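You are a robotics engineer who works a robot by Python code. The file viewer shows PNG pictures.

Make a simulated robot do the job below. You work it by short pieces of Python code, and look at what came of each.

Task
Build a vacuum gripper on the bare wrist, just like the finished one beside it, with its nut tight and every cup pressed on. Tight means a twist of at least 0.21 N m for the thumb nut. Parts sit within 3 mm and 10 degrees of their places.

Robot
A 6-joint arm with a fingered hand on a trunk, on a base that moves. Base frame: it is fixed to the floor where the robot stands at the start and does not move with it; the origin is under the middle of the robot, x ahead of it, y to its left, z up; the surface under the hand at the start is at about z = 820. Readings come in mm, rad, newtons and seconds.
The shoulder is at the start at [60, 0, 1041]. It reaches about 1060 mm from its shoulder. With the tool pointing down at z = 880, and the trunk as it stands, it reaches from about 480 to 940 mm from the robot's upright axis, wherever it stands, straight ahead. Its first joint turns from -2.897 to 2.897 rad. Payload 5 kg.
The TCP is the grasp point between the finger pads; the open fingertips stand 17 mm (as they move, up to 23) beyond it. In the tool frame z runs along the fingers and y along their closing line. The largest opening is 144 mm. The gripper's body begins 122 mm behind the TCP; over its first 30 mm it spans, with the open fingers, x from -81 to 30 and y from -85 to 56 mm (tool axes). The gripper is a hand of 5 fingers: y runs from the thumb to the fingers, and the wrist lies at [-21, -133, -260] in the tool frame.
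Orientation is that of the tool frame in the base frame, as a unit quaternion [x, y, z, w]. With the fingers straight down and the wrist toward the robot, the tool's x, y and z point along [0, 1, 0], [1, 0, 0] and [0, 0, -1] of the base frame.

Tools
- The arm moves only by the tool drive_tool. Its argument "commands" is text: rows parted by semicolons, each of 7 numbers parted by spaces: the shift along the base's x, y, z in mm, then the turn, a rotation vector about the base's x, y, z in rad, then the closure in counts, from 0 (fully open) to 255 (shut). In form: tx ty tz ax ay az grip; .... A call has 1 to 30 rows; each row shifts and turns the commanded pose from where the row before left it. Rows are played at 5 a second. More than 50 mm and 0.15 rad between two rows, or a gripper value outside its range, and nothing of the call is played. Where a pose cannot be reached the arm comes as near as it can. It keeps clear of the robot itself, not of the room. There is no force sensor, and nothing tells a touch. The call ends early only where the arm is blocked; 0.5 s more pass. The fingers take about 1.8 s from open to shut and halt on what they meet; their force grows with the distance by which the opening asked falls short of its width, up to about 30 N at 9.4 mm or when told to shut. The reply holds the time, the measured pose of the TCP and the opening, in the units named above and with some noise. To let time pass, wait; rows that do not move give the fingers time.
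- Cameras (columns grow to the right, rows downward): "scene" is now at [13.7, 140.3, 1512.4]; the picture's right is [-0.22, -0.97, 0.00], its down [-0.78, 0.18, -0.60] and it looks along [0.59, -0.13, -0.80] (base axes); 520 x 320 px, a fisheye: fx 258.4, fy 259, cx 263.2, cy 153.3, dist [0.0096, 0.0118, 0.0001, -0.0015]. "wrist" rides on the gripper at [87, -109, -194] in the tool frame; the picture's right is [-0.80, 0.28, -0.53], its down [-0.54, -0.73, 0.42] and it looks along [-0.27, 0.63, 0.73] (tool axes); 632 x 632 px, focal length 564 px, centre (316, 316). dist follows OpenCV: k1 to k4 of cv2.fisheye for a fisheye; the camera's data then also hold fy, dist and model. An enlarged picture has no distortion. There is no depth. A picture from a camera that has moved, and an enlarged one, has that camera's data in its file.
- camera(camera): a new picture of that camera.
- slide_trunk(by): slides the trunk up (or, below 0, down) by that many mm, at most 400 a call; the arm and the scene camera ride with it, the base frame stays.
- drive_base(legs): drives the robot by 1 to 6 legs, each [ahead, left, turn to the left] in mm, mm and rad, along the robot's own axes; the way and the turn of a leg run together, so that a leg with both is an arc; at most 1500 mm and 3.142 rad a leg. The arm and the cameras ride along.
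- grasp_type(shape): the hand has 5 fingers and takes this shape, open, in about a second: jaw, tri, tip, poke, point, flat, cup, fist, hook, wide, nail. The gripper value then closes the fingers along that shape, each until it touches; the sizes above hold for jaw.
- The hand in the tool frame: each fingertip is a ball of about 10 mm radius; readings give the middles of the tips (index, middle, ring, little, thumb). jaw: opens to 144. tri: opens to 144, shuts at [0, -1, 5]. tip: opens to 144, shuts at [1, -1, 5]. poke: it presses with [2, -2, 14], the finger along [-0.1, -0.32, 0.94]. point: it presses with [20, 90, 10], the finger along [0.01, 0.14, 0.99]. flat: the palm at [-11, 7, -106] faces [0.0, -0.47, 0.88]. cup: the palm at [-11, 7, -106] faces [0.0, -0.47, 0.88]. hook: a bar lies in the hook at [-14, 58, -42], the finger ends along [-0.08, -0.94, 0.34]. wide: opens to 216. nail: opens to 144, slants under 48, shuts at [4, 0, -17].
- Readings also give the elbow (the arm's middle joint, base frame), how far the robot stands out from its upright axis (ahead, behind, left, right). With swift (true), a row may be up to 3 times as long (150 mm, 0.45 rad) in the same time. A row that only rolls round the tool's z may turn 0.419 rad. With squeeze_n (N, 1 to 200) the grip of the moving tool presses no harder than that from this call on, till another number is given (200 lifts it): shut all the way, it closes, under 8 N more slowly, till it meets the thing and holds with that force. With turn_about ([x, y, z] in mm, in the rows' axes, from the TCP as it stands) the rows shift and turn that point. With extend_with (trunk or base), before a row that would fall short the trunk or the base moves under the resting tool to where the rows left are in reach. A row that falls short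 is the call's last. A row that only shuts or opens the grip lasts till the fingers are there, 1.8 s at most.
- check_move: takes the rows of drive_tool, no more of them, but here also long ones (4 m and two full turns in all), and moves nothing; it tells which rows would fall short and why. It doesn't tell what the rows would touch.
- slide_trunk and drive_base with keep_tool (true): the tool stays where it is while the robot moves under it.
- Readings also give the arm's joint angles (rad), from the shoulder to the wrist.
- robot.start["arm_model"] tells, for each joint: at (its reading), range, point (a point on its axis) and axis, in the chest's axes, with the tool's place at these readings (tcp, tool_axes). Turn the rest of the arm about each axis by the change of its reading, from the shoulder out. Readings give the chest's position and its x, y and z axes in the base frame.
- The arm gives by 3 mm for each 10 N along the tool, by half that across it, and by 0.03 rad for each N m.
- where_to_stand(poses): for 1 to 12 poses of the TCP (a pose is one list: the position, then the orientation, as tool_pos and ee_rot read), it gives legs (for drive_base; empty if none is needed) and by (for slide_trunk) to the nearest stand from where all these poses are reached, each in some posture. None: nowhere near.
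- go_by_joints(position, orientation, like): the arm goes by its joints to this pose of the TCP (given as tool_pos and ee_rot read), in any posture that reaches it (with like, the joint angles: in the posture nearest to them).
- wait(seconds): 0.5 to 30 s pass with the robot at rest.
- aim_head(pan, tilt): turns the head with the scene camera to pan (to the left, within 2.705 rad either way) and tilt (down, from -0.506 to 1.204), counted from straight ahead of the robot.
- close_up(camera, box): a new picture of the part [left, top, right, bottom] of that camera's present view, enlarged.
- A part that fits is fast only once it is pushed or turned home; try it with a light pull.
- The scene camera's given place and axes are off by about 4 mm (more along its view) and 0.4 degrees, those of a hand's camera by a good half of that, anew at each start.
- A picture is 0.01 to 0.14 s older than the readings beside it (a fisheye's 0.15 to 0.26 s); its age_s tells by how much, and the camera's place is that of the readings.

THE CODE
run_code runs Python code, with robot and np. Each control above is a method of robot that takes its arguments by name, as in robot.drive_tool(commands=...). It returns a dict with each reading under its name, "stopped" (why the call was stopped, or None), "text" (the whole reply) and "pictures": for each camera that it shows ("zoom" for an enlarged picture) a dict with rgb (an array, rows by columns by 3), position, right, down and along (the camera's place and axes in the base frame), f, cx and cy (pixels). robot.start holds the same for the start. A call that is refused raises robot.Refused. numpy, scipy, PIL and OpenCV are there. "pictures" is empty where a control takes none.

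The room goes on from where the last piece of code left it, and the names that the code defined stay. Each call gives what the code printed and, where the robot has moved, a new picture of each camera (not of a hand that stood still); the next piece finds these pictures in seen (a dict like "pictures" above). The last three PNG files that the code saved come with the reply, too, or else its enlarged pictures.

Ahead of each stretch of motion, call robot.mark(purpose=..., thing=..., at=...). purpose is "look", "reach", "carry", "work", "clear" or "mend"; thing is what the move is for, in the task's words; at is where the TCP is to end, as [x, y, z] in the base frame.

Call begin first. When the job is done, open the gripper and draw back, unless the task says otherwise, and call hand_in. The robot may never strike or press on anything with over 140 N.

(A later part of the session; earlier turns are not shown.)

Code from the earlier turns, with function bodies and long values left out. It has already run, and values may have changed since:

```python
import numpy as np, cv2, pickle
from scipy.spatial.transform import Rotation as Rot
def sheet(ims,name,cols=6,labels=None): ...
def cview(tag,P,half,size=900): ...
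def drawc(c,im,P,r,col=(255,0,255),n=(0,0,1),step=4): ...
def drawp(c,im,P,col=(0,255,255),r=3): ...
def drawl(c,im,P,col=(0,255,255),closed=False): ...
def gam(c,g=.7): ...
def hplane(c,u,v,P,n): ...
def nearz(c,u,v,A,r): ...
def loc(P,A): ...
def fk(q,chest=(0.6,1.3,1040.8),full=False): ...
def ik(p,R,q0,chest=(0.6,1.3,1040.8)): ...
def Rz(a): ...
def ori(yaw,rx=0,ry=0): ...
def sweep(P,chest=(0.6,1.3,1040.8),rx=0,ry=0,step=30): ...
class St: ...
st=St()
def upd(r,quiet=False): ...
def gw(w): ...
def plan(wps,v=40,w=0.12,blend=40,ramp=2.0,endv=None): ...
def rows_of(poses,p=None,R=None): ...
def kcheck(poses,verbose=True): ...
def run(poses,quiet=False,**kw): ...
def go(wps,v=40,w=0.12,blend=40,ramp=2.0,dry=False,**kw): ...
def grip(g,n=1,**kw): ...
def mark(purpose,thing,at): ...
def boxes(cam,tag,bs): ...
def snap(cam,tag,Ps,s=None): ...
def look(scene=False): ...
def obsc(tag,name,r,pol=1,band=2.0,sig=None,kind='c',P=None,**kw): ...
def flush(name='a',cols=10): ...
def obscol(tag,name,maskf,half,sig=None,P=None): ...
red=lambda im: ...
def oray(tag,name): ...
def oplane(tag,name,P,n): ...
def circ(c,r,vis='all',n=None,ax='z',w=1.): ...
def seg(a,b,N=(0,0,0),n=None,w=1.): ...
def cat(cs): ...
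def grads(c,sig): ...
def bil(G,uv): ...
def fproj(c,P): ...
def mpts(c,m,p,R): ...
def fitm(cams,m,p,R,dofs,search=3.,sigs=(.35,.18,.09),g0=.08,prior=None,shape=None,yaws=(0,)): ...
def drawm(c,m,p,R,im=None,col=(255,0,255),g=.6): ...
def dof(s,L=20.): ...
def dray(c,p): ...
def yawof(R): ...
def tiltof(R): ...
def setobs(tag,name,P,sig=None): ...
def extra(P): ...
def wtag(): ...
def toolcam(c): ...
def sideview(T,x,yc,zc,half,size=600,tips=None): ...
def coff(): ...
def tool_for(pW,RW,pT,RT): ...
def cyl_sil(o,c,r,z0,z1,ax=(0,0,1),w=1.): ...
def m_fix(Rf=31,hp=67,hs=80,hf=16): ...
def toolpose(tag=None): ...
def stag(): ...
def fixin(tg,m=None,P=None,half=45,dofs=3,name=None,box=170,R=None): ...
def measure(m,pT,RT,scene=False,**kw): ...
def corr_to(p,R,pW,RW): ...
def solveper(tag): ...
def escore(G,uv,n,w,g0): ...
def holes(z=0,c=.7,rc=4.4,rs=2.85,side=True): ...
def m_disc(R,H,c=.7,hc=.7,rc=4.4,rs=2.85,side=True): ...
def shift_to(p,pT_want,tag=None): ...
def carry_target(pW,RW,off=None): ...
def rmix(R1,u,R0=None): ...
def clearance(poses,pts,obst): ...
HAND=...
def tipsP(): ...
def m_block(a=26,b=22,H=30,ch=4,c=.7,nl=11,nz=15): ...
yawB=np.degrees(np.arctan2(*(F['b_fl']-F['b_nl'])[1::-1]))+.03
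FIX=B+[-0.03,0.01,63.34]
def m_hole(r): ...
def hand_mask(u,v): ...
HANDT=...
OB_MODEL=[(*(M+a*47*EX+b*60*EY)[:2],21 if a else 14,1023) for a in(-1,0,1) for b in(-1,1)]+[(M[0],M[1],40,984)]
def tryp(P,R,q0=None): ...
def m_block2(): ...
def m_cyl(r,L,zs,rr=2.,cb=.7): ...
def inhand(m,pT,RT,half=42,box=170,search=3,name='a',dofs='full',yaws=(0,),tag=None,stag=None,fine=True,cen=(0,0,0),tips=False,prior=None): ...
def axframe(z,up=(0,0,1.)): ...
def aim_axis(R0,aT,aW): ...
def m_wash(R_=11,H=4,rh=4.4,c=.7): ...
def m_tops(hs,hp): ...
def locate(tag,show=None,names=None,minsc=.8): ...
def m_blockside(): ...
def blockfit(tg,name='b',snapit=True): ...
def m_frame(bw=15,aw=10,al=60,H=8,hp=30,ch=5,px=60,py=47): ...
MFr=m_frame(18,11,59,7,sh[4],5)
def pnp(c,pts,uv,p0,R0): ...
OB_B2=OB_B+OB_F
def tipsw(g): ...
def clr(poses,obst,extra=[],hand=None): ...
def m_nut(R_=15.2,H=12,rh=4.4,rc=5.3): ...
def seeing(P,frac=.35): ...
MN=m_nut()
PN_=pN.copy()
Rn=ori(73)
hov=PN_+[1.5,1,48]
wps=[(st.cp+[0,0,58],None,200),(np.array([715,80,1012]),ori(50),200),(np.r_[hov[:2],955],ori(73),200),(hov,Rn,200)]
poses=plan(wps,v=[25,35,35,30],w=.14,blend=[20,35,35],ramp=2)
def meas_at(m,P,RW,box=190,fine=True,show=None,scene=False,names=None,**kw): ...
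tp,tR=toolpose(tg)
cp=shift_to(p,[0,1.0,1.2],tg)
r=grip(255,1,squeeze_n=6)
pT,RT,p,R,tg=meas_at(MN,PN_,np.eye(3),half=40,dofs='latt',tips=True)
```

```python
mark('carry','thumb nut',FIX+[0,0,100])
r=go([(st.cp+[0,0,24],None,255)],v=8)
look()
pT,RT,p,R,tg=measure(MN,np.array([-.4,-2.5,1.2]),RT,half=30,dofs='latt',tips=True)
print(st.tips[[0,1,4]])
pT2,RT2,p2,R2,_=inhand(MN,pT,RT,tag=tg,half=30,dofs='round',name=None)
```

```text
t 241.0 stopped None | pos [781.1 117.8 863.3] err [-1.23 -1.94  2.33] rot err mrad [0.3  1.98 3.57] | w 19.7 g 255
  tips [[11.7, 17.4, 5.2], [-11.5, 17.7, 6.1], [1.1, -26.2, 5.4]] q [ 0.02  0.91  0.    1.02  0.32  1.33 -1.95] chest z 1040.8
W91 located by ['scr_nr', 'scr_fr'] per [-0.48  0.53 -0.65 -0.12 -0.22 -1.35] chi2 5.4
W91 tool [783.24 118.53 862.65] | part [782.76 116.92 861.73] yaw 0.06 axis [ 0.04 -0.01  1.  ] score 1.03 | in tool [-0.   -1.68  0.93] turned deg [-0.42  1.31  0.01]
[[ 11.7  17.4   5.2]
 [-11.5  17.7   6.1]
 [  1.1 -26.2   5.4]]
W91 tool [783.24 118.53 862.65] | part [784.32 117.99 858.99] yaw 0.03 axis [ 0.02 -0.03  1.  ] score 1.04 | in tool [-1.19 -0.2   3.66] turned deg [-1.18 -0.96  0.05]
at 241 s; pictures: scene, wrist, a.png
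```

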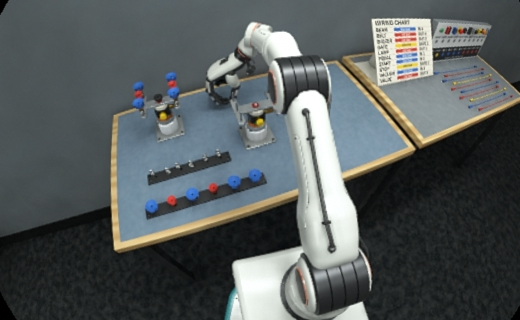

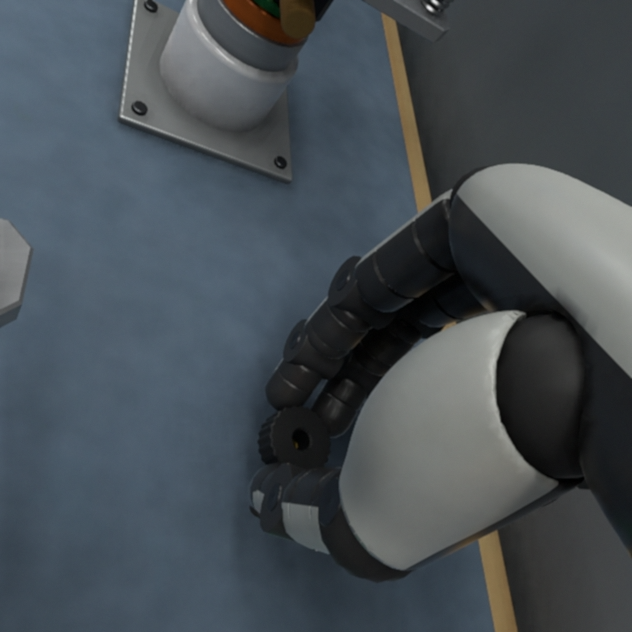

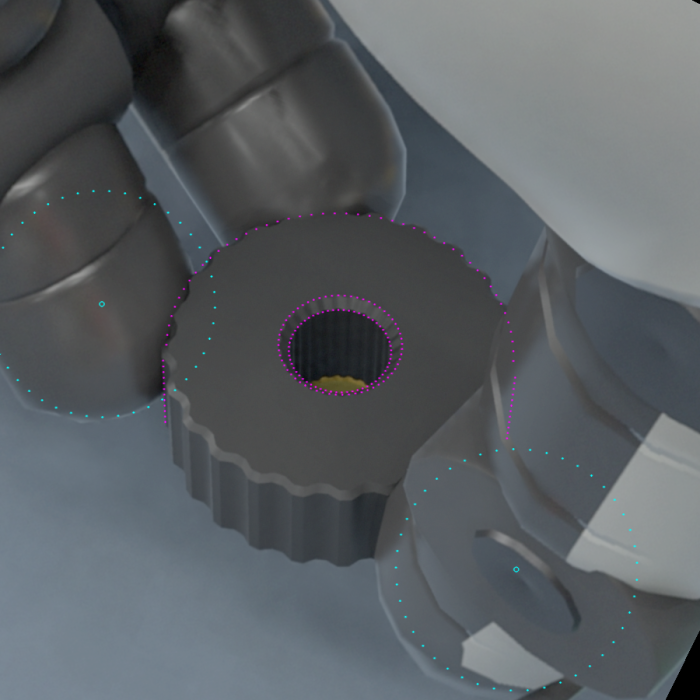

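```python
pT=np.array([0.1,-2.1,0.6])
Rt=ori(110); pW=FIX+[0,0,107]
cp=pW-Rt@pT+[1.5,2,-1.5]
wps=[(st.cp+[-25,-12,125],ori(70),255),(cp+[70,35,40],ori(85),255),(cp+[0,0,28],Rt,255),(cp,Rt,255)]
poses=plan(wps,v=[35,35,30,12],w=.12,blend=[40,35,15],ramp=2)
TRI=[(12,18,6,12),(-12,18,6,12),(0,-27,5,13),(0,-2,9,17)]
out=[clearance([ps],TRI+HAND+HANDT,OB_B2[3:]+OB_MODEL)[0] for ps in poses]; print(out); kcheck(poses)
print(robot.check_move(commands='; '.join(rows_of(poses)[0]))['text'])
```

```text
[np.float64(50.8), np.float64(71.2), np.float64(77.6), np.float64(75.0), np.float64(66.7), np.float64(55.5), np.float64(32.6), np.float64(23.4), np.float64(24.1), np.float64(25.4), np.float64(29.9), np.float64(26.8), np.float64(23.2), np.float64(14.8), np.float64(11.9)]
rows 15 min joint margin 0.22 max dq 0.15 unreached 0 end q [ 0.14  0.54  0.    1.28 -0.1   2.01 -2.78]
every row is in reach
fingertips at the last pose, as now bent (base frame): [[596.0, 43.0, 992.0], [618.0, 52.0, 992.0], [649.0, 35.0, 1087.0], [665.0, 40.0, 1095.0], [621.0, 6.0, 993.0]]
at 241 s; pictures: scene, wrist
```

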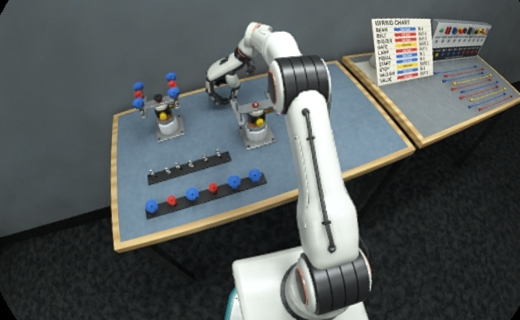

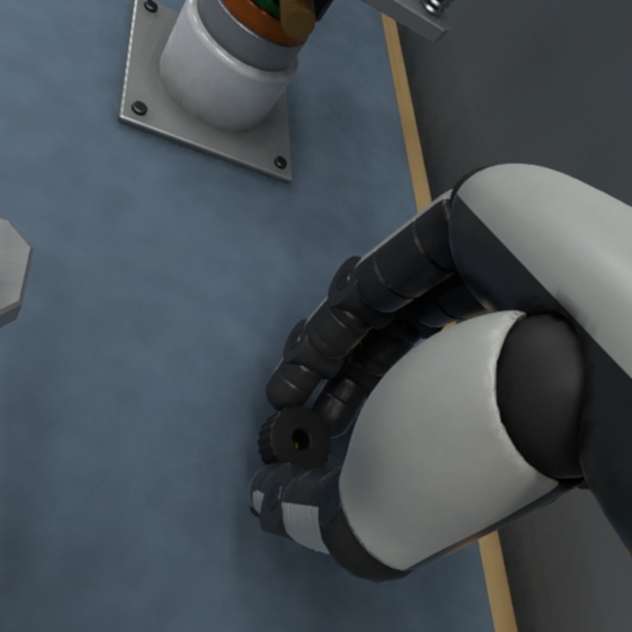

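```python
r=run(poses)
r=robot.wait(seconds=0.5); upd(r,True)
look()
pT,RT,p,R,tg=measure(MN,pT,RT,half=30,dofs='latt',tips=True,show='b')
print(p-FIX, st.tips[[0,1,4]])
look(True); sg=stag(); snap('scene',sg,[p]); locate(sg); cs=cview(sg,p+[0,0,-15],45,800)
snap('wrist',tg,[p],400); c=cview(tg,p+[0,0,-15],90,900)
def both(c,m,p,R,zf=68.6):
    im=drawm(c,m,p,R); drawc(c,im,FIX+[0,0,83.2],3.3,(0,255,255)); return drawm(dict(c,rgb=im),MFr,FIX+[0,0,zf],Rz(yawB+90))
sheet([both(c,MN,p,R),cv2.resize(both(cs,MN,p,R),(900,900))],'c')
```

```text
t 244.5 stopped None | pos [614.2  31.3 997.5] err [-0.64 -1.99  0.91] rot err mrad [-0.7   3.94 -3.31] | w 19.7 g 255
  tips [[11.8, 16.4, 5.2], [-13.1, 17.5, 5.6], [-1.1, -25.9, 4.4]] q [ 0.14  0.55  0.    1.28 -0.11  2.02 -2.78] chest z 1040.8
W92 located by ['b_nr'] per [-0.24  0.24 -0.2  -0.47 -0.51 -0.03] chi2 0.7
W92 tool [615.62  32.71 997.14] | part [616.77  30.81 996.73] yaw 36.60 axis [0.06 0.03 1.  ] score 1.22 | in tool [-0.44 -2.18  0.41] turned deg [ 0.43  1.57 -0.02]
[  2.81   1.53 106.24] [[ 11.8  16.4   5.2]
 [-13.1  17.5   5.6]
 [ -1.1 -25.9   4.4]]
S14 located by ['b_fl', 'b_nl', 'b_nr', 'scr_nl', 'scr_nr', 'scr_fr'] per [ 0.    0.02 -0.01 -0.06 -0.03  0.08] chi2 0.7
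at 245 s; pictures: scene, wrist, b.png, a.png, c.png
```

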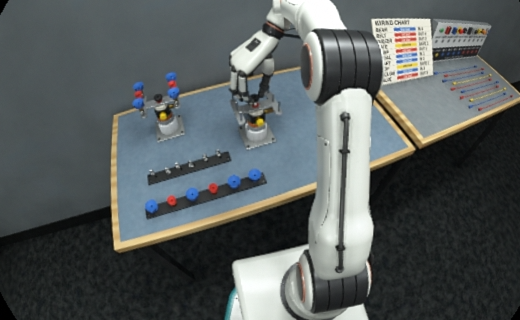

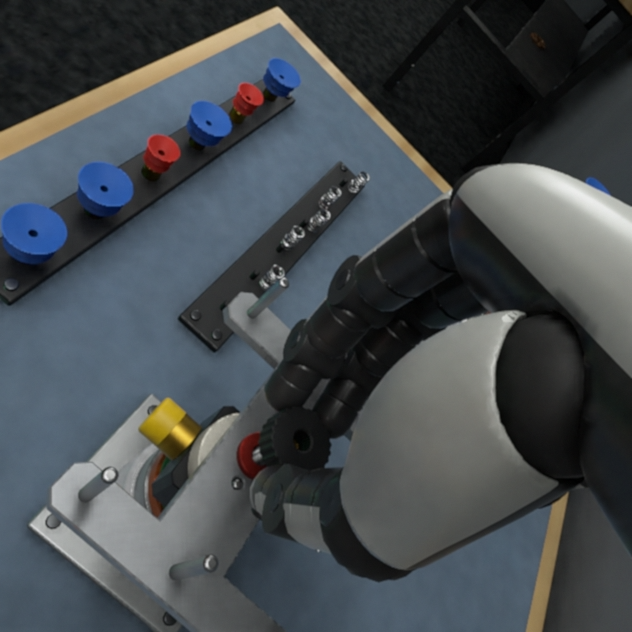

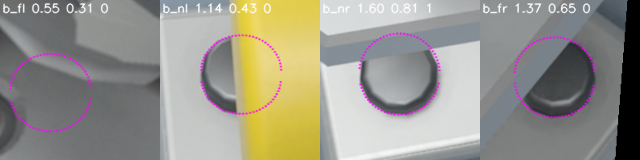

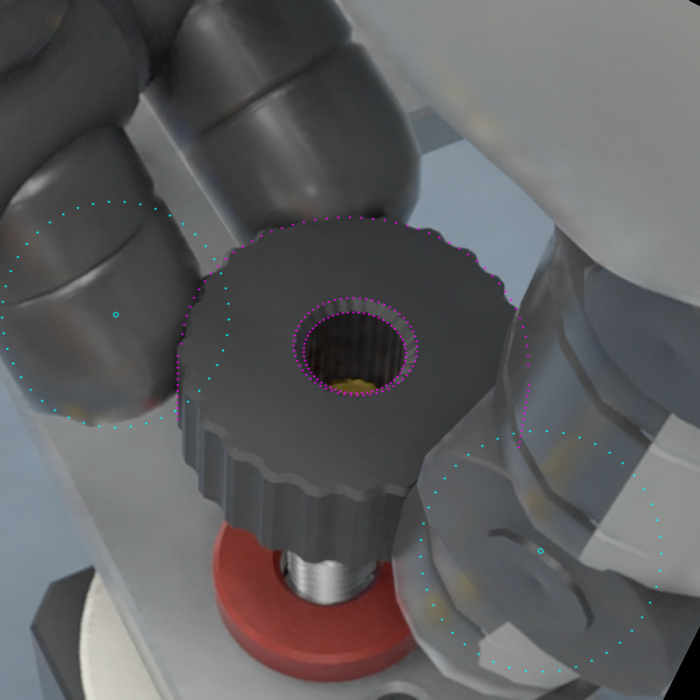

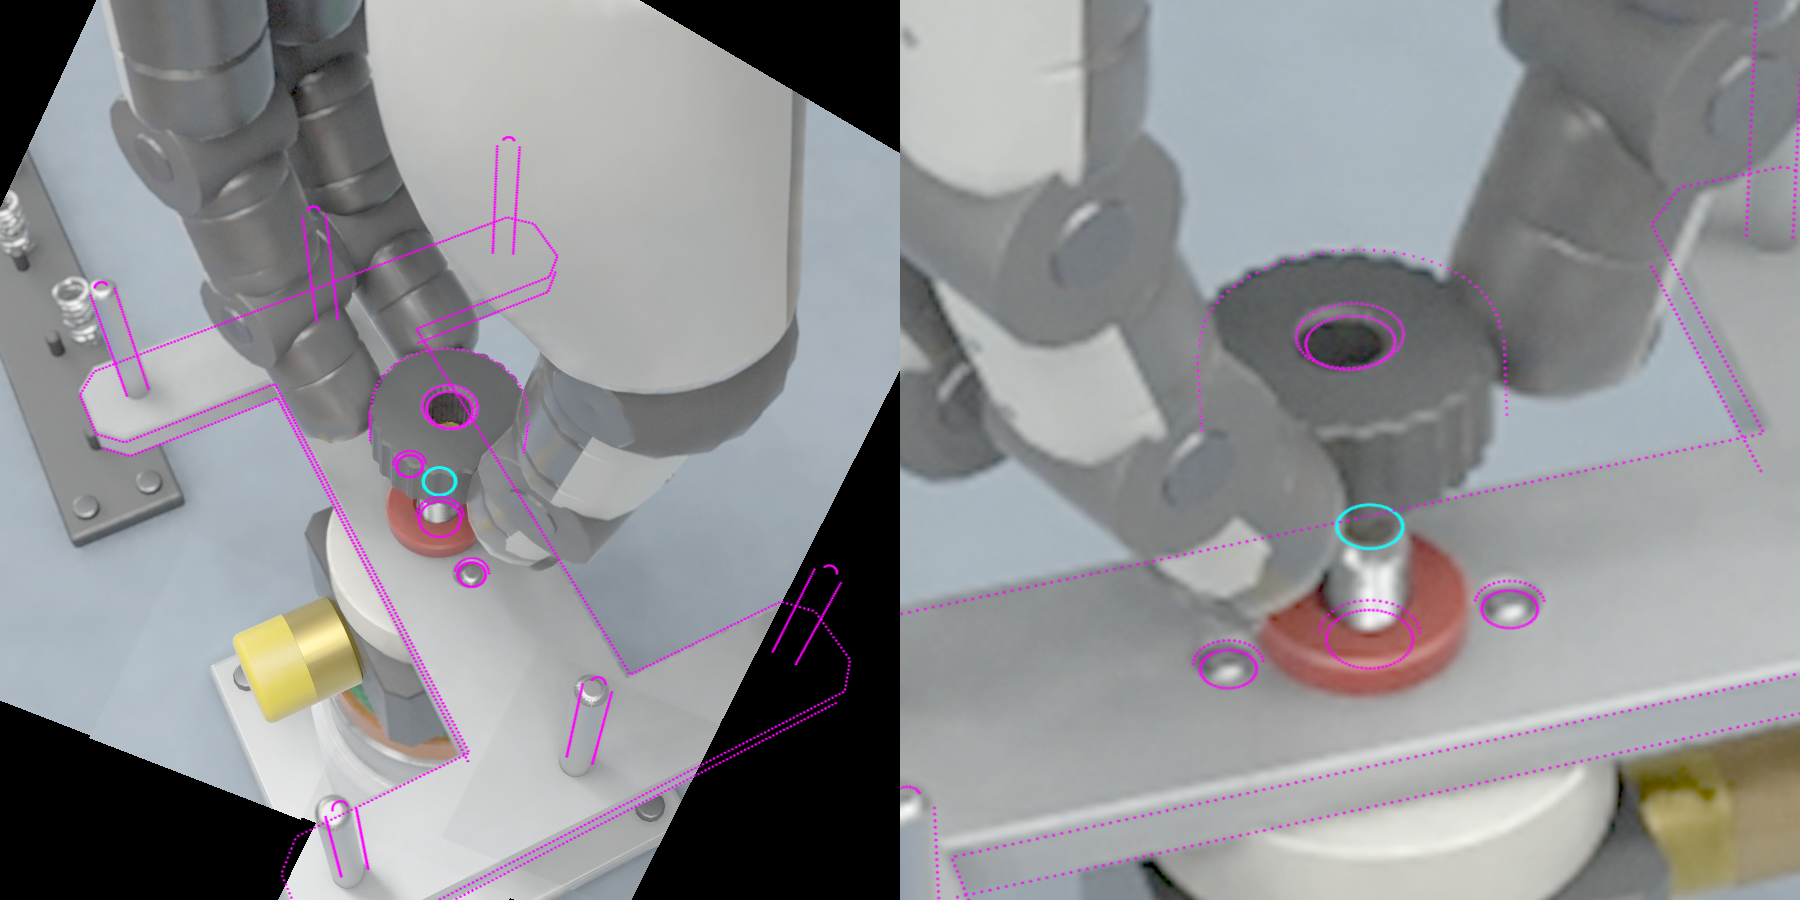

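```python
tagRack=tg
boxes('wrist',tg,[(33,233,110),(105,187,110),(161,155,106),(208,122,106),(265,90,106),(345,190,106),(305,225,106),(270,280,106),(205,322,106)])
snap('scene',sg,[np.array([530,410,836.]),np.array([540,340,836.]),np.array([555,260,836.]),np.array([568,185,836.])]); tagRackS=sg
def m_nut(R_=15.2,H=12,rh=4.4,rc=5.3):
    base=cat([circ([0,0,0],rc,n=60,w=.5),circ([0,0,-.9],rh,n=60),circ([0,0,-.5],R_-.3,'far',n=120),circ([0,0,-.4],R_-.6,'near',n=120,w=.6),circ([0,0,-H+.3],R_-.4,'near',n=120),circ([0,0,-H],rh,'far',n=60,w=.4)])
    def m(o): return cat([base]+cyl_sil(o,[0,0,0],R_,-H+1,-1))
    return m
def mk(H=12,R_=15.2): return m_nut(R_,H)
cs=[cview(t,PN_+[0,0,-6],24,500) for t in ('W89','W88','W87','W83','W51')]
for H in(11,11.5,12,12.5,13):
    print(H,np.mean([fitm([c],m_nut(H=H),PN_,np.eye(3),[list(c['right'])+[0,0,0],list(c['down'])+[0,0,0]],search=1.5)[3] for c in cs]))
```

```text
11 1.0091241065498269
11.5 1.0191621546465555
12 1.0450544614199475
12.5 1.0636417537019738
13 1.0569007655682334
at 245 s; pictures: 879_zoom.png, 880_zoom.png, 881_zoom.png
```

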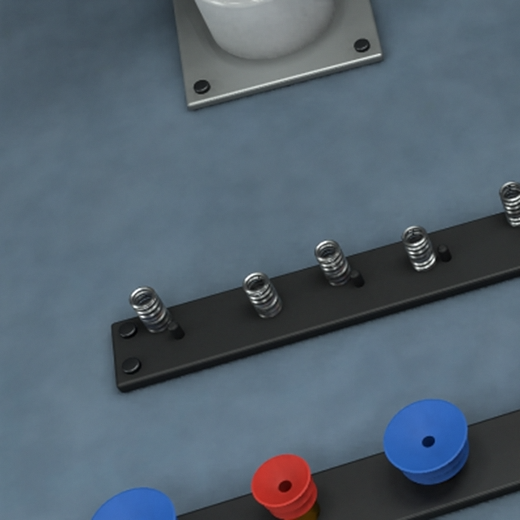

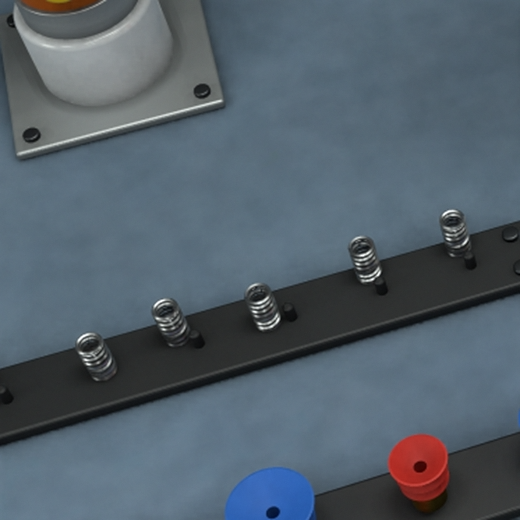

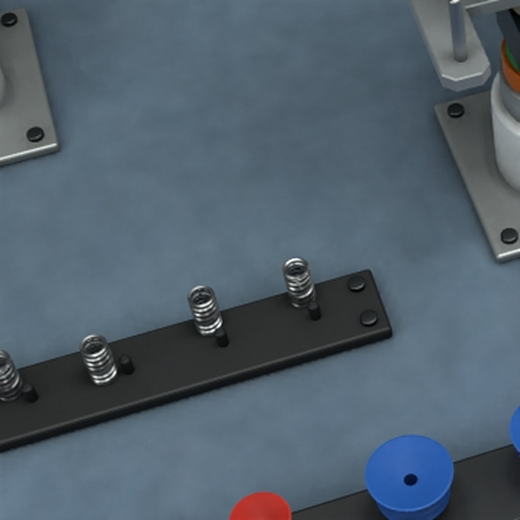

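```python
MN=m_nut(H=12.6)
pT,RT,p,R,_=inhand(MN,pT,RT,tag=tg,stag=sg,half=26,dofs='round',cen=(0,0,-5))
print(p-FIX,p-17*R[:,2]-FIX)
```

```text
W92 tool [615.62  32.71 997.14] | part [616.91  31.08 996.27] yaw 36.51 axis [ 0.07 -0.04  1.  ] score 0.83 | in tool [-0.66 -1.97  0.87] turned deg [-3.85 -0.95  0.26]
[  2.95   1.8  105.78] [ 1.78  2.47 88.83]
at 245 s; pictures: a.png
```

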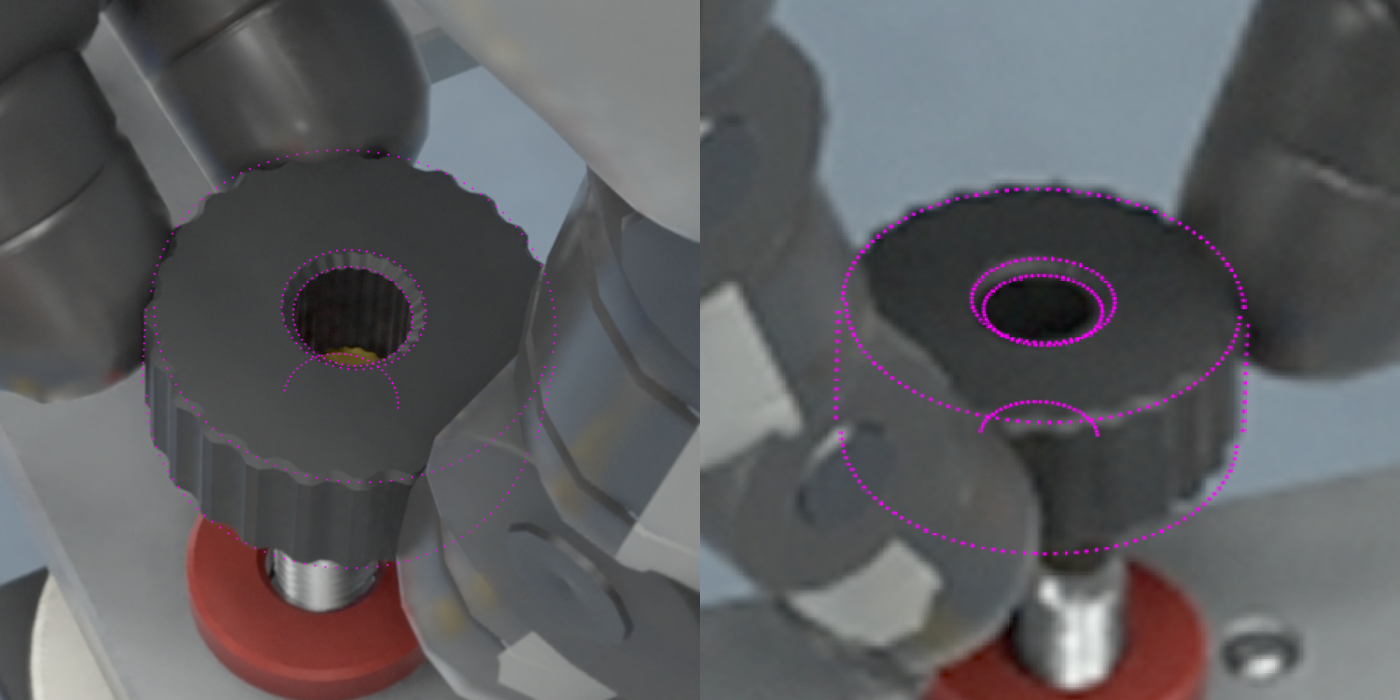

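```python
def scal(z,r,a,vis,w=1.,n=288,N=24):
    th=np.linspace(0,2*np.pi,n,endpoint=False); rr=r+a*np.cos(N*th); dr=-a*N*np.sin(N*th); co,si=np.cos(th),np.sin(th); o=0*th
    rad=np.stack([co,si,o],1); t=rad*dr[:,None]+np.stack([-si,co,o],1)*rr[:,None]; t/=np.linalg.norm(t,axis=1)[:,None]
    Nn={'all':0*rad,'near':rad,'far':-rad}[vis]
    return rad*rr[:,None]+[0,0,z],t,Nn,np.full(n,w)
def m_nut2(r=14.7,a=.35,H=12.5,c=.6,rh=4.3):
    return cat([scal(0,r-c,a,'all',.7),scal(-c,r,a,'near',.7),scal(-H+c,r,a,'near',1.),scal(-c,r,a,'far',.3),circ([0,0,-.9],rh,n=60),scal(-H,rh,.1,'far',.3,n=96)])
res=[]
for t in('W89','W88','W87'):
    c=cview(t,PN_+[0,0,-6],24,700)
    D=[list(c['right'])+[0,0,0],list(c['down'])+[0,0,0],[0,0,0,0,0,1/15.]]
    p_,R_,sh,sc=fitm([c],m_nut2,PN_,np.eye(3),D,search=1,sigs=(.2,.12),yaws=(0.001,1,2,3),shape=[14.7,.35,12.5,.6,4.3]); print(t,p_,yawof(R_),sh,sc); res.append((c,p_,R_,sh))
sheet([drawm(c,m_nut2(*sh),p_,R_) for c,p_,R_,sh in res[:2]],'a')
```

```text
W89 [782.79 118.44 836.98] 11.995963726660483 [15.01  0.33 11.98  0.61  4.4 ] 1.2832680816901214
W88 [782.85 118.23 836.96] 11.991078562321459 [15.03  0.32 11.93  0.55  4.37] 1.2669703021895535
W87 [783.05 118.1  836.99] 12.04284474611074 [15.05  0.29 11.98  0.65  4.33] 1.298167096040577
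at 245 s; pictures: a.png
```

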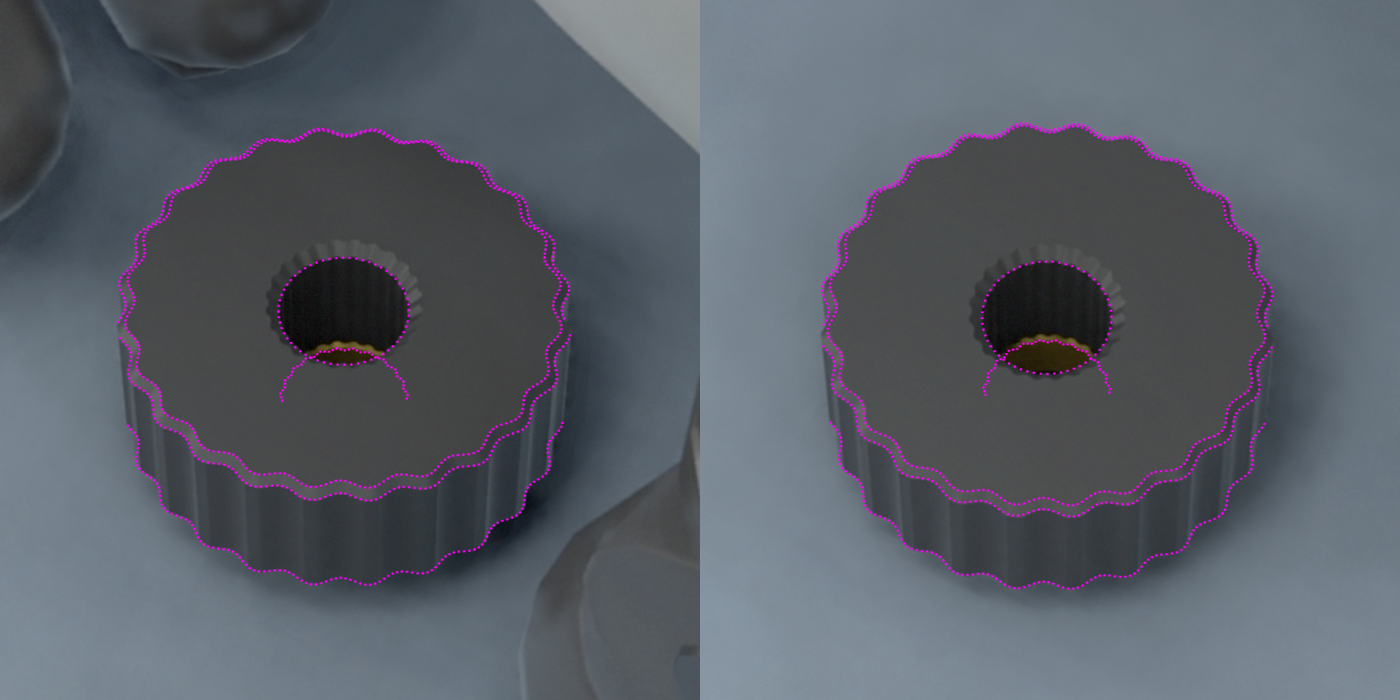

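```python
MN2=cat([scal(0,14.43,.32,'all',.7),scal(-.6,15.03,.32,'near',.7),scal(-11.4,15.03,.32,'near',1.),scal(-.6,15.03,.32,'far',.3),circ([0,0,-.9],4.38,n=60),scal(-11.1,4.38,.1,'far',.15,n=96)])
def fitnut(tg,p,R,sg=None,depth=True,tilt=True,name='a',search=1.5):
    Cn=p+[0,0,-5]; c=cview(tg,Cn,24,800); cs=[c]+([cview(sg,Cn,24,400)] if sg else [])
    D=[list(c['right'])+[0,0,0],list(c['down'])+[0,0,0],[0,0,0]+list(R[:,2]/15.)]+([dray(c,Cn)] if depth else [])+([[0,0,0,1/15,0,0],[0,0,0,0,1/15,0]] if tilt else [])
    p,R,_,sc=fitm(cs,MN2,p,R,D,search=search,sigs=(.3,.18,.1),yaws=(0.001,.8,1.6,2.4,3.2))
    tp,tR=toolpose(tg); print(tg,'nut-FIX',p-FIX,'axis',np.round(R[:,2],3).tolist(),'spin mod 15: %.1f'%(yawof(R)%15),'sc %.2f'%sc,'in tool',tR.T@(p-tp),'spin in tool %.1f'%((yawof(R)-np.degrees(np.arctan2(tR[1,1],tR[0,1])))%15))
    if name: sheet([cv2.resize(drawm(c,MN2,p,R),(700,700)) for c in cs],name)
    return p,R
p1,R1=fitnut(tg,p,np.eye(3),name='b')
p,R=fitnut(tg,p,np.eye(3),sg)
```

```text
W92 nut-FIX [  3.08   2.34 104.89] axis [0.046, -0.008, 0.999] spin mod 15: 12.8 sc 1.14 in tool [-0.97 -1.5   1.75] spin in tool 8.0
W92 nut-FIX [  3.03   2.1  105.29] axis [0.044, -0.007, 0.999] spin mod 15: 12.9 sc 0.91 in tool [-0.84 -1.71  1.36] spin in tool 8.1
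at 245 s; pictures: b.png, a.png
```

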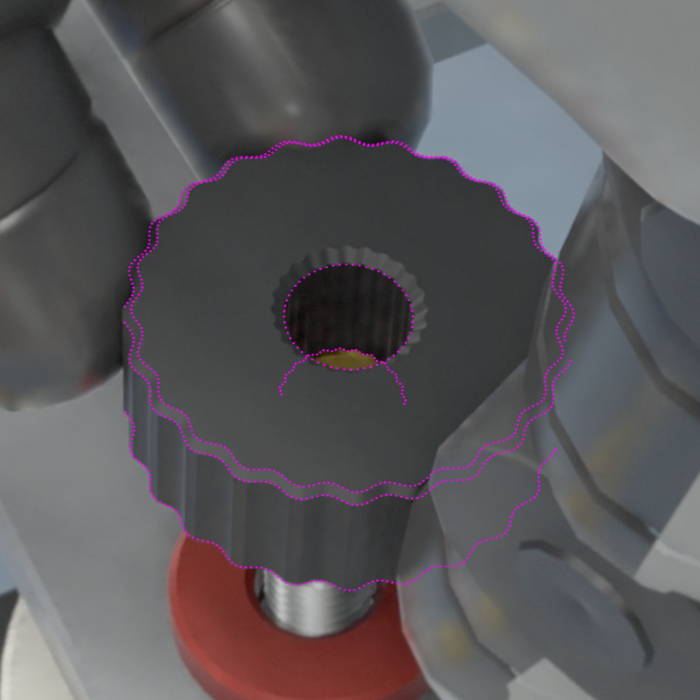

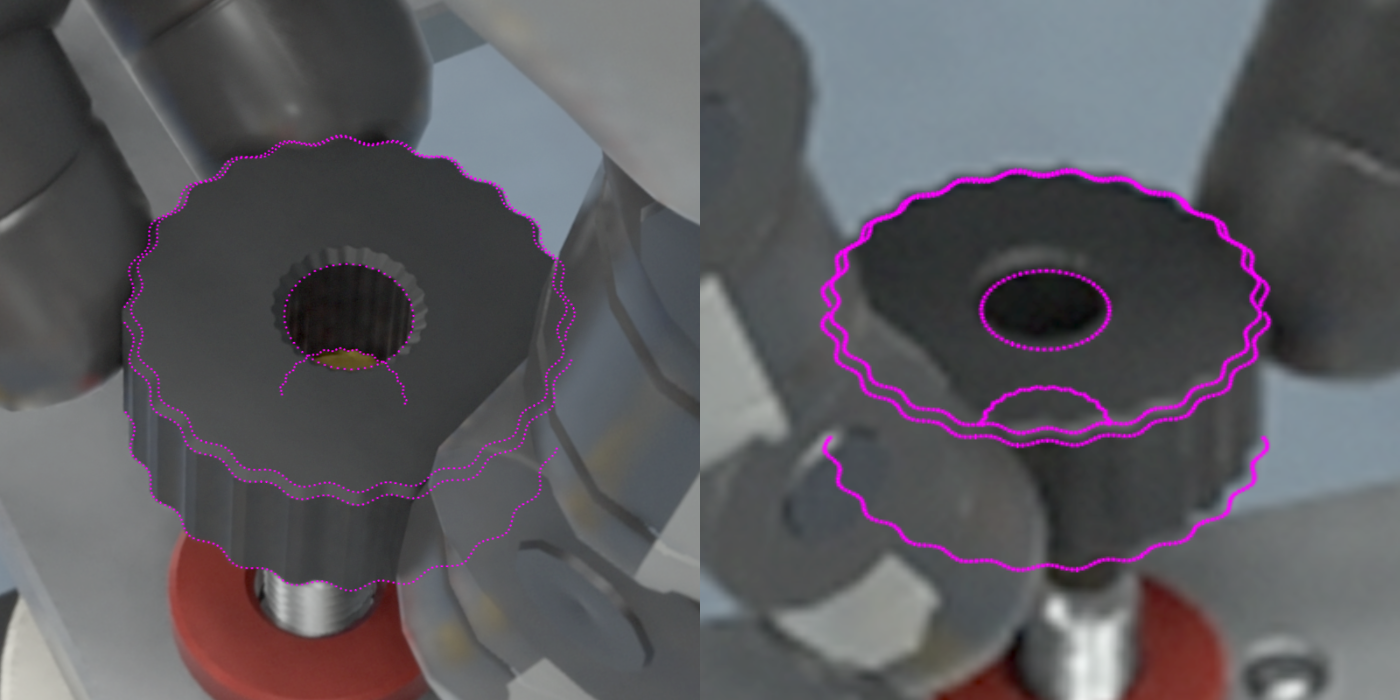

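```python
def upright(R):
    z=R[:,2]; ax=np.cross(z,[0,0,1.]); return Rot.from_rotvec(ax/ max(np.linalg.norm(ax),1e-9)*np.arccos(np.clip(z[2],-1,1))).as_matrix()@R
def setT(tg,p,R):
    global pT,RT
    tp,tR=toolpose(tg); pT,RT=tR.T@(p-tp),tR.T@R
def nutnow(scene=False,name='a',**kw):
    global p,R,tg,sg
    look(); tp,tR=toolpose(); P=tp+tR@pT; tg=wtag(); snap('wrist',tg,[P],190); snap('wrist',tg,[P]); locate(tg); sg=None
    if scene: look(True); sg=stag(); snap('scene',sg,[P]); locate(sg)
    tp,tR=toolpose(tg); p,R=fitnut(tg,tp+tR@pT,tR@RT,sg,name=name,**kw); setT(tg,p,R)
setT(tg,p,R)
cp,cR=corr_to(p,R,FIX+[0.3,0.3,101.7],upright(R)); print(cp-st.cp)
r=go([(cp,cR,255)],v=3,ramp=1)
r=robot.wait(seconds=0.5); upd(r,True)
nutnow(True)
```

```text
[-2.78 -1.79 -3.66]
t 245.7 stopped None | pos [611.3  29.6 994.9] err [-0.76 -1.9   1.97] rot err mrad [3.66 3.   3.02] | w 19.7 g 255
  tips [[11.8, 16.4, 5.2], [-13.1, 17.5, 5.6], [-1.1, -25.9, 4.4]] q [ 0.14  0.51  0.    1.34 -0.07  1.94 -2.78] chest z 1040.1
W93 located by ['b_nl'] per [ 0.06  0.62 -0.08 -1.13  0.06 -0.33] chi2 1.9
S15 located by ['b_fl', 'b_nl', 'b_nr', 'scr_nl', 'scr_nr', 'scr_fr'] per [-0.    0.01 -0.01 -0.03 -0.03  0.02] chi2 1.0
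W93 nut-FIX [  0.49  -0.05 102.22] axis [0.016, -0.008, 1.0] spin mod 15: 13.6 sc 0.95 in tool [-0.88 -1.7   1.41] spin in tool 8.5
at 246 s; pictures: scene, wrist, a.png
```

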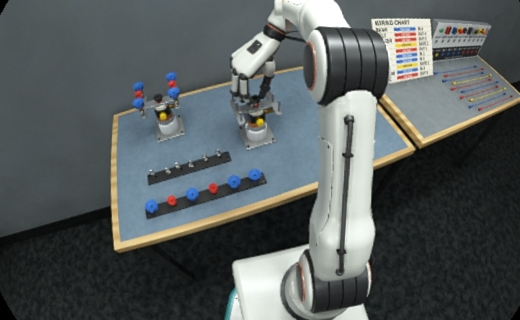

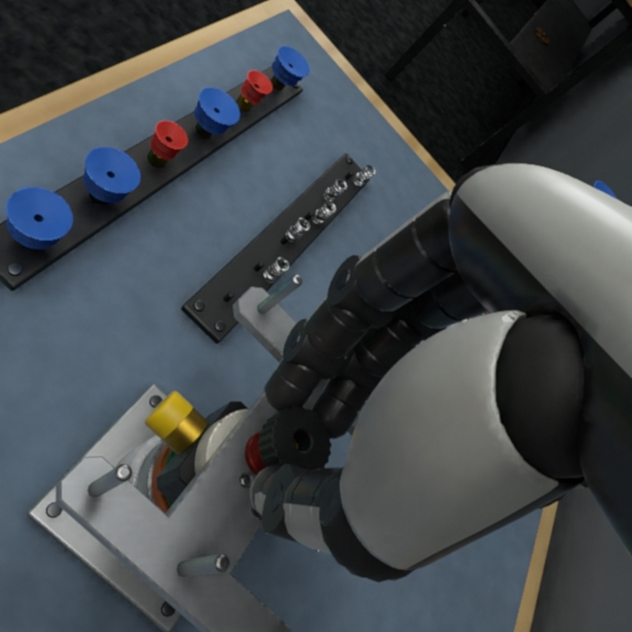

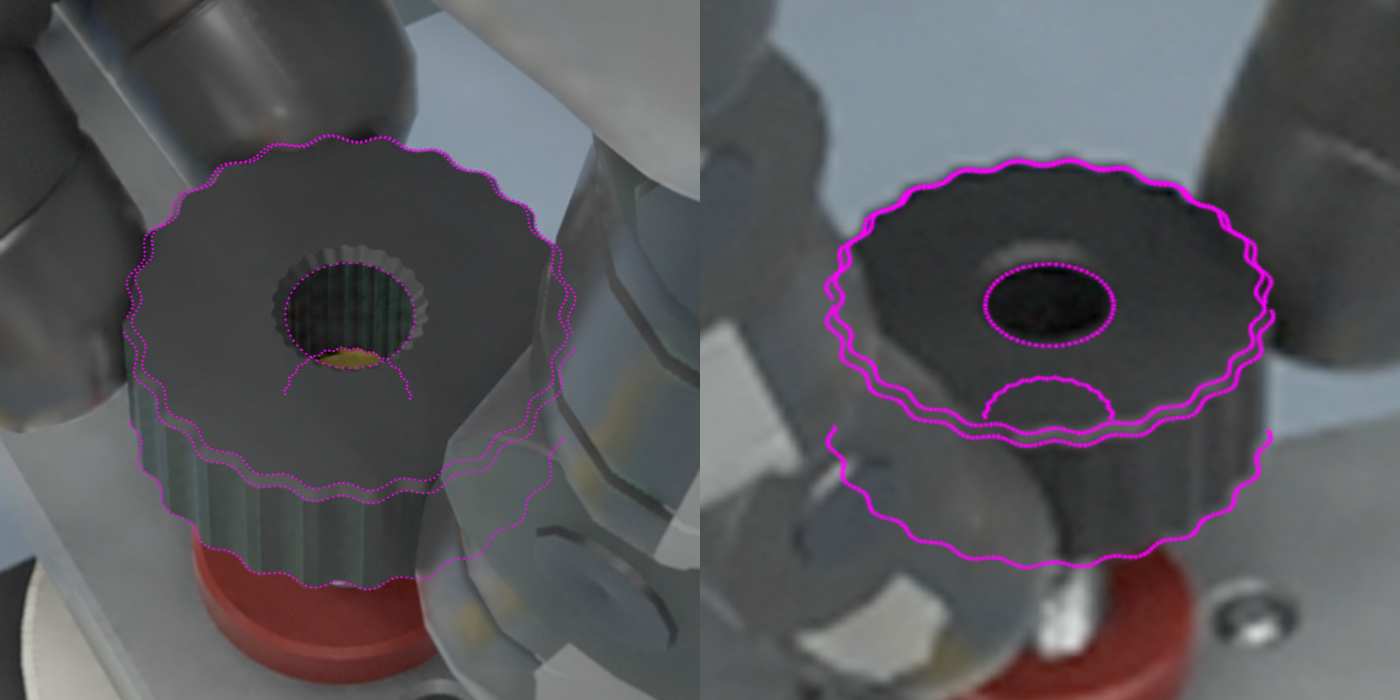

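```python
r=go([(st.cp+[-0.2,0,-6],None,255)],v=2,ramp=1)
r=robot.wait(seconds=0.5); upd(r,True)
nutnow(True)
```

```text
t 247.7 stopped None | pos [611.9  29.1 988.6] err [ 0.04 -2.4   1.67] rot err mrad [3.66 3.   3.02] | w 19.4 g 255
  tips [[11.8, 16.4, 5.2], [-13.1, 17.5, 5.6], [-1.1, -25.9, 4.4]] q [ 0.14  0.51  0.    1.35 -0.07  1.93 -2.78] chest z 1040.0
W94 located by ['b_nl', 'b_nr'] per [-1.14 -0.67 -0.15  1.17 -2.14  0.59] chi2 8.8
S16 located by ['b_fl', 'b_nl', 'b_nr', 'scr_nl', 'scr_nr', 'scr_fr'] per [ 0.01  0.02 -0.01 -0.07 -0.05  0.14] chi2 2.9
W94 nut-FIX [ 0.25 -0.23 96.03] axis [0.011, -0.002, 1.0] spin mod 15: 13.5 sc 0.91 in tool [-0.75 -1.56  1.37] spin in tool 8.3
at 248 s; pictures: scene, wrist, a.png
```

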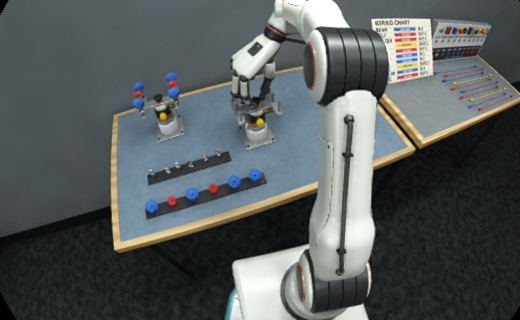

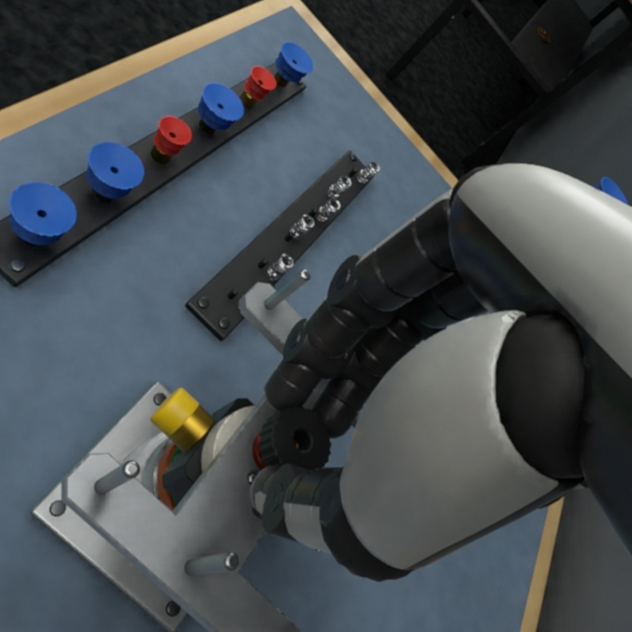

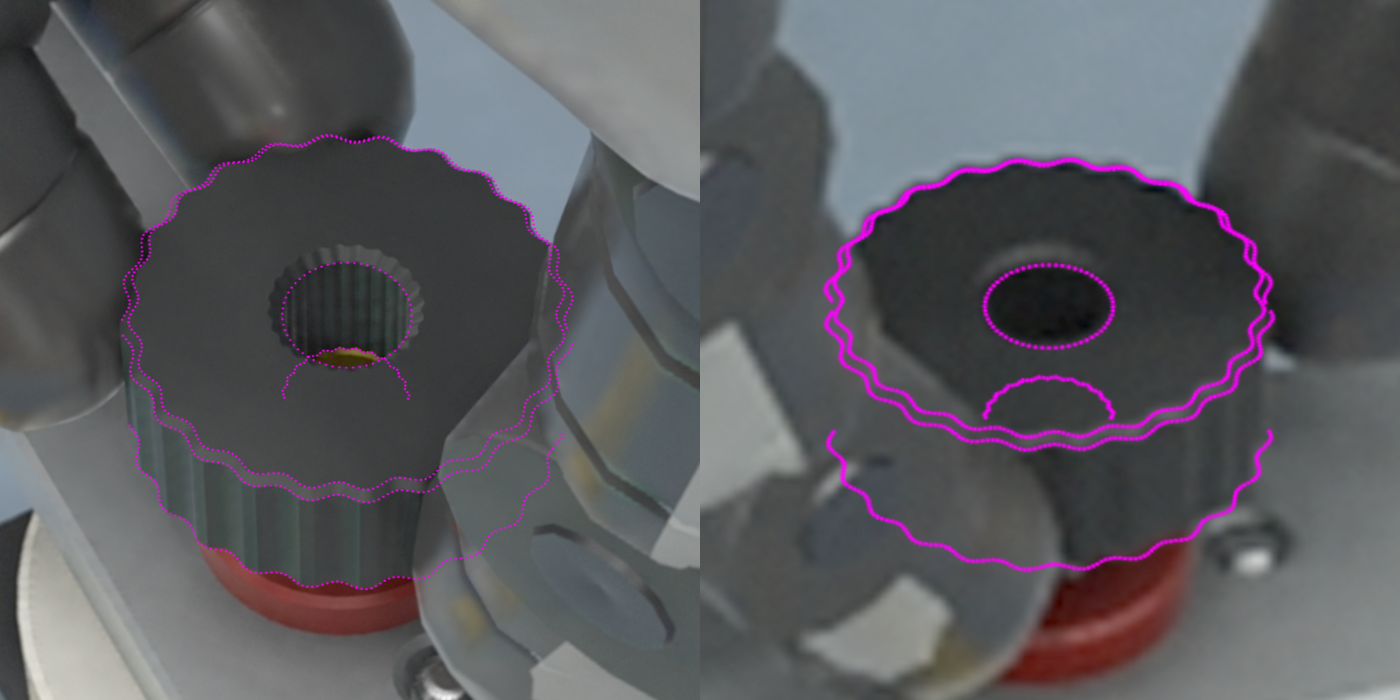

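```python
r=go([(st.cp+[0,0,-3.5],None,255)],v=2,ramp=1)
r=robot.wait(seconds=0.5); upd(r,True)
nutnow(True)
```

```text
t 249.2 stopped None | pos [611.5  29.3 987.4] err [-0.36 -2.2   3.97] rot err mrad [3.66 3.   3.02] | w 20.7 g 255
  tips [[11.8, 16.4, 5.2], [-13.2, 17.7, 5.2], [-1.1, -25.1, 4.5]] q [ 0.14  0.51  0.    1.35 -0.07  1.93 -2.78] chest z 1040.1
W95 located by ['b_nl', 'b_nr', 'b_fr'] per [ 0.04  0.72  0.3  -1.02 -0.49 -1.36] chi2 5.3
S17 located by ['b_fl', 'b_nl', 'b_nr', 'scr_nl', 'scr_nr', 'scr_fr'] per [ 0.    0.03  0.   -0.11 -0.03  0.16] chi2 2.6
W95 nut-FIX [-0.07 -0.11 96.32] axis [0.012, -0.006, 1.0] spin mod 15: 13.7 sc 0.91 in tool [-1.07 -1.25  0.45] spin in tool 8.6
at 250 s; pictures: scene, wrist, a.png
```

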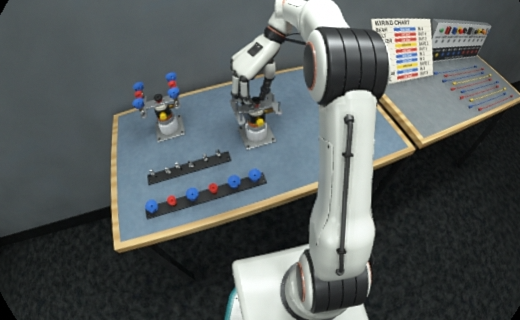

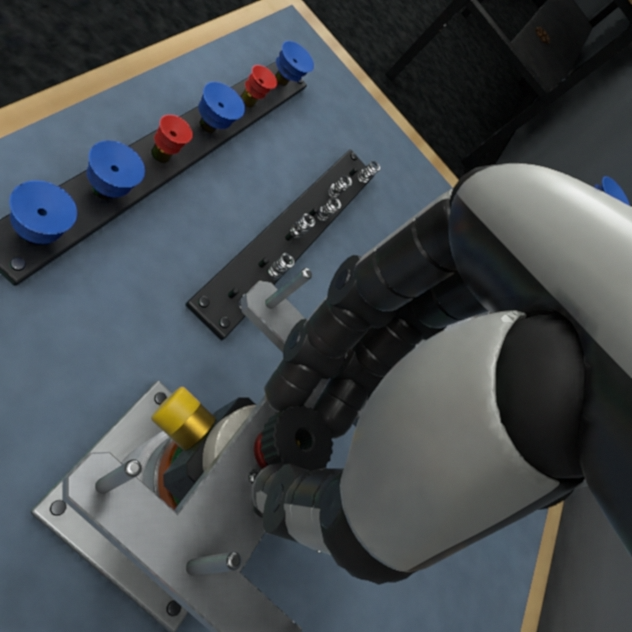

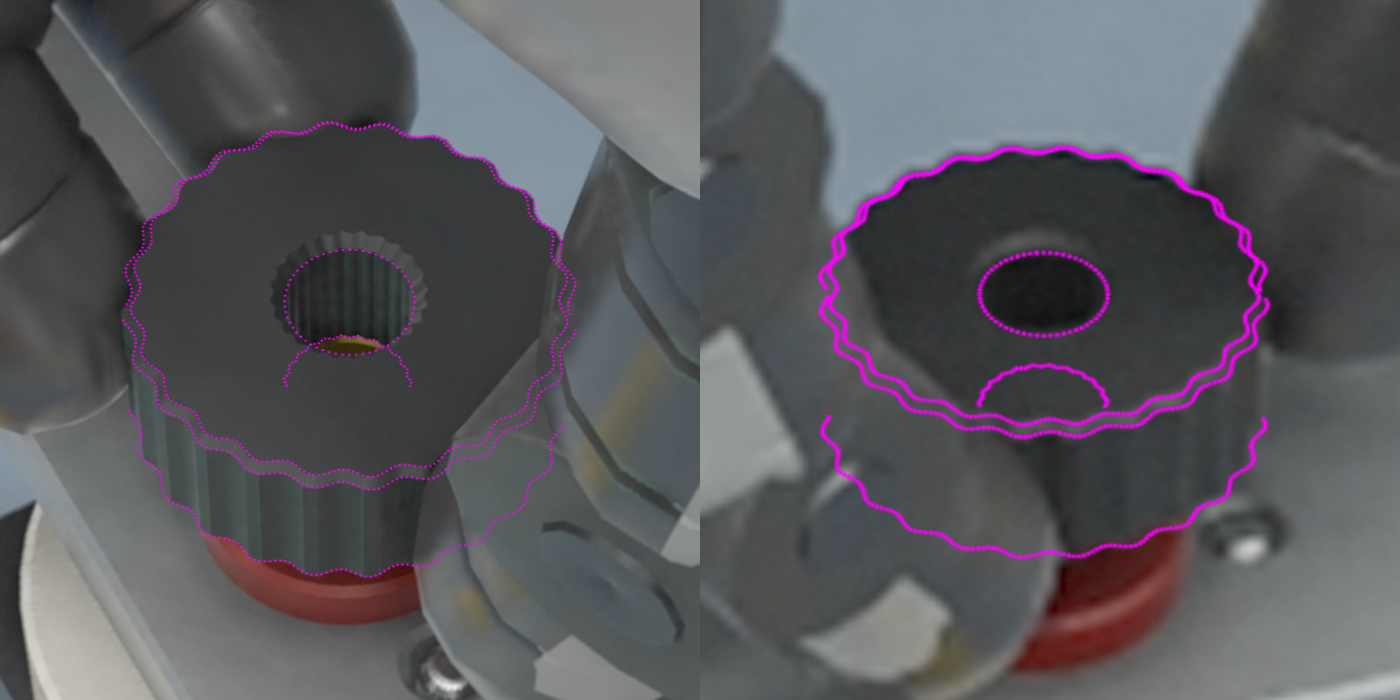

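```python
P92=np.array([616.77,30.81,996.73])
cA=cview('W92',P92+[0,0,-15],90,900); cB=cview('S14',P92+[0,0,-15],45,900)
def rayof(c,uv):
    d=c['along']+c['right']*(uv[0]-c['cx'])/c['f']+c['down']*(uv[1]-c['cy'])/c['f']; return np.array(c['position'],float),d/np.linalg.norm(d)
def triang(obs):
    A=np.zeros((3,3)); b=np.zeros(3); rs=[rayof(c,uv) for c,uv in obs]
    for o,d in rs: M_=np.eye(3)-np.outer(d,d); A+=M_; b+=M_@o
    P=np.linalg.solve(A,b); return P,[round(float(np.linalg.norm(np.cross(P-o,d))),2) for o,d in rs]
tp,tR=toolpose('W92')
for nm,a,b in(('DIPcap',(228,325),(305,470)),('PIPcap',(155,158),(195,245))):
    P,e=triang([(cA,a),(cB,b)]); print(nm,tR.T@(P-tp),e)
tp,tR=toolpose(tg); P=tp+[0,0,25]
snap('scene',sg,[P],50); snap('wrist',tg,[P],300)
sheet([gam(cview(tg,P,70,900),.6),gam(cview(sg,P,70,900),.6)],'a')
```

```text
DIPcap [ 26.51  28.83 -15.83] [0.24, 0.24]
PIPcap [ 27.49  40.39 -48.88] [0.11, 0.11]
at 250 s; pictures: a.png
```

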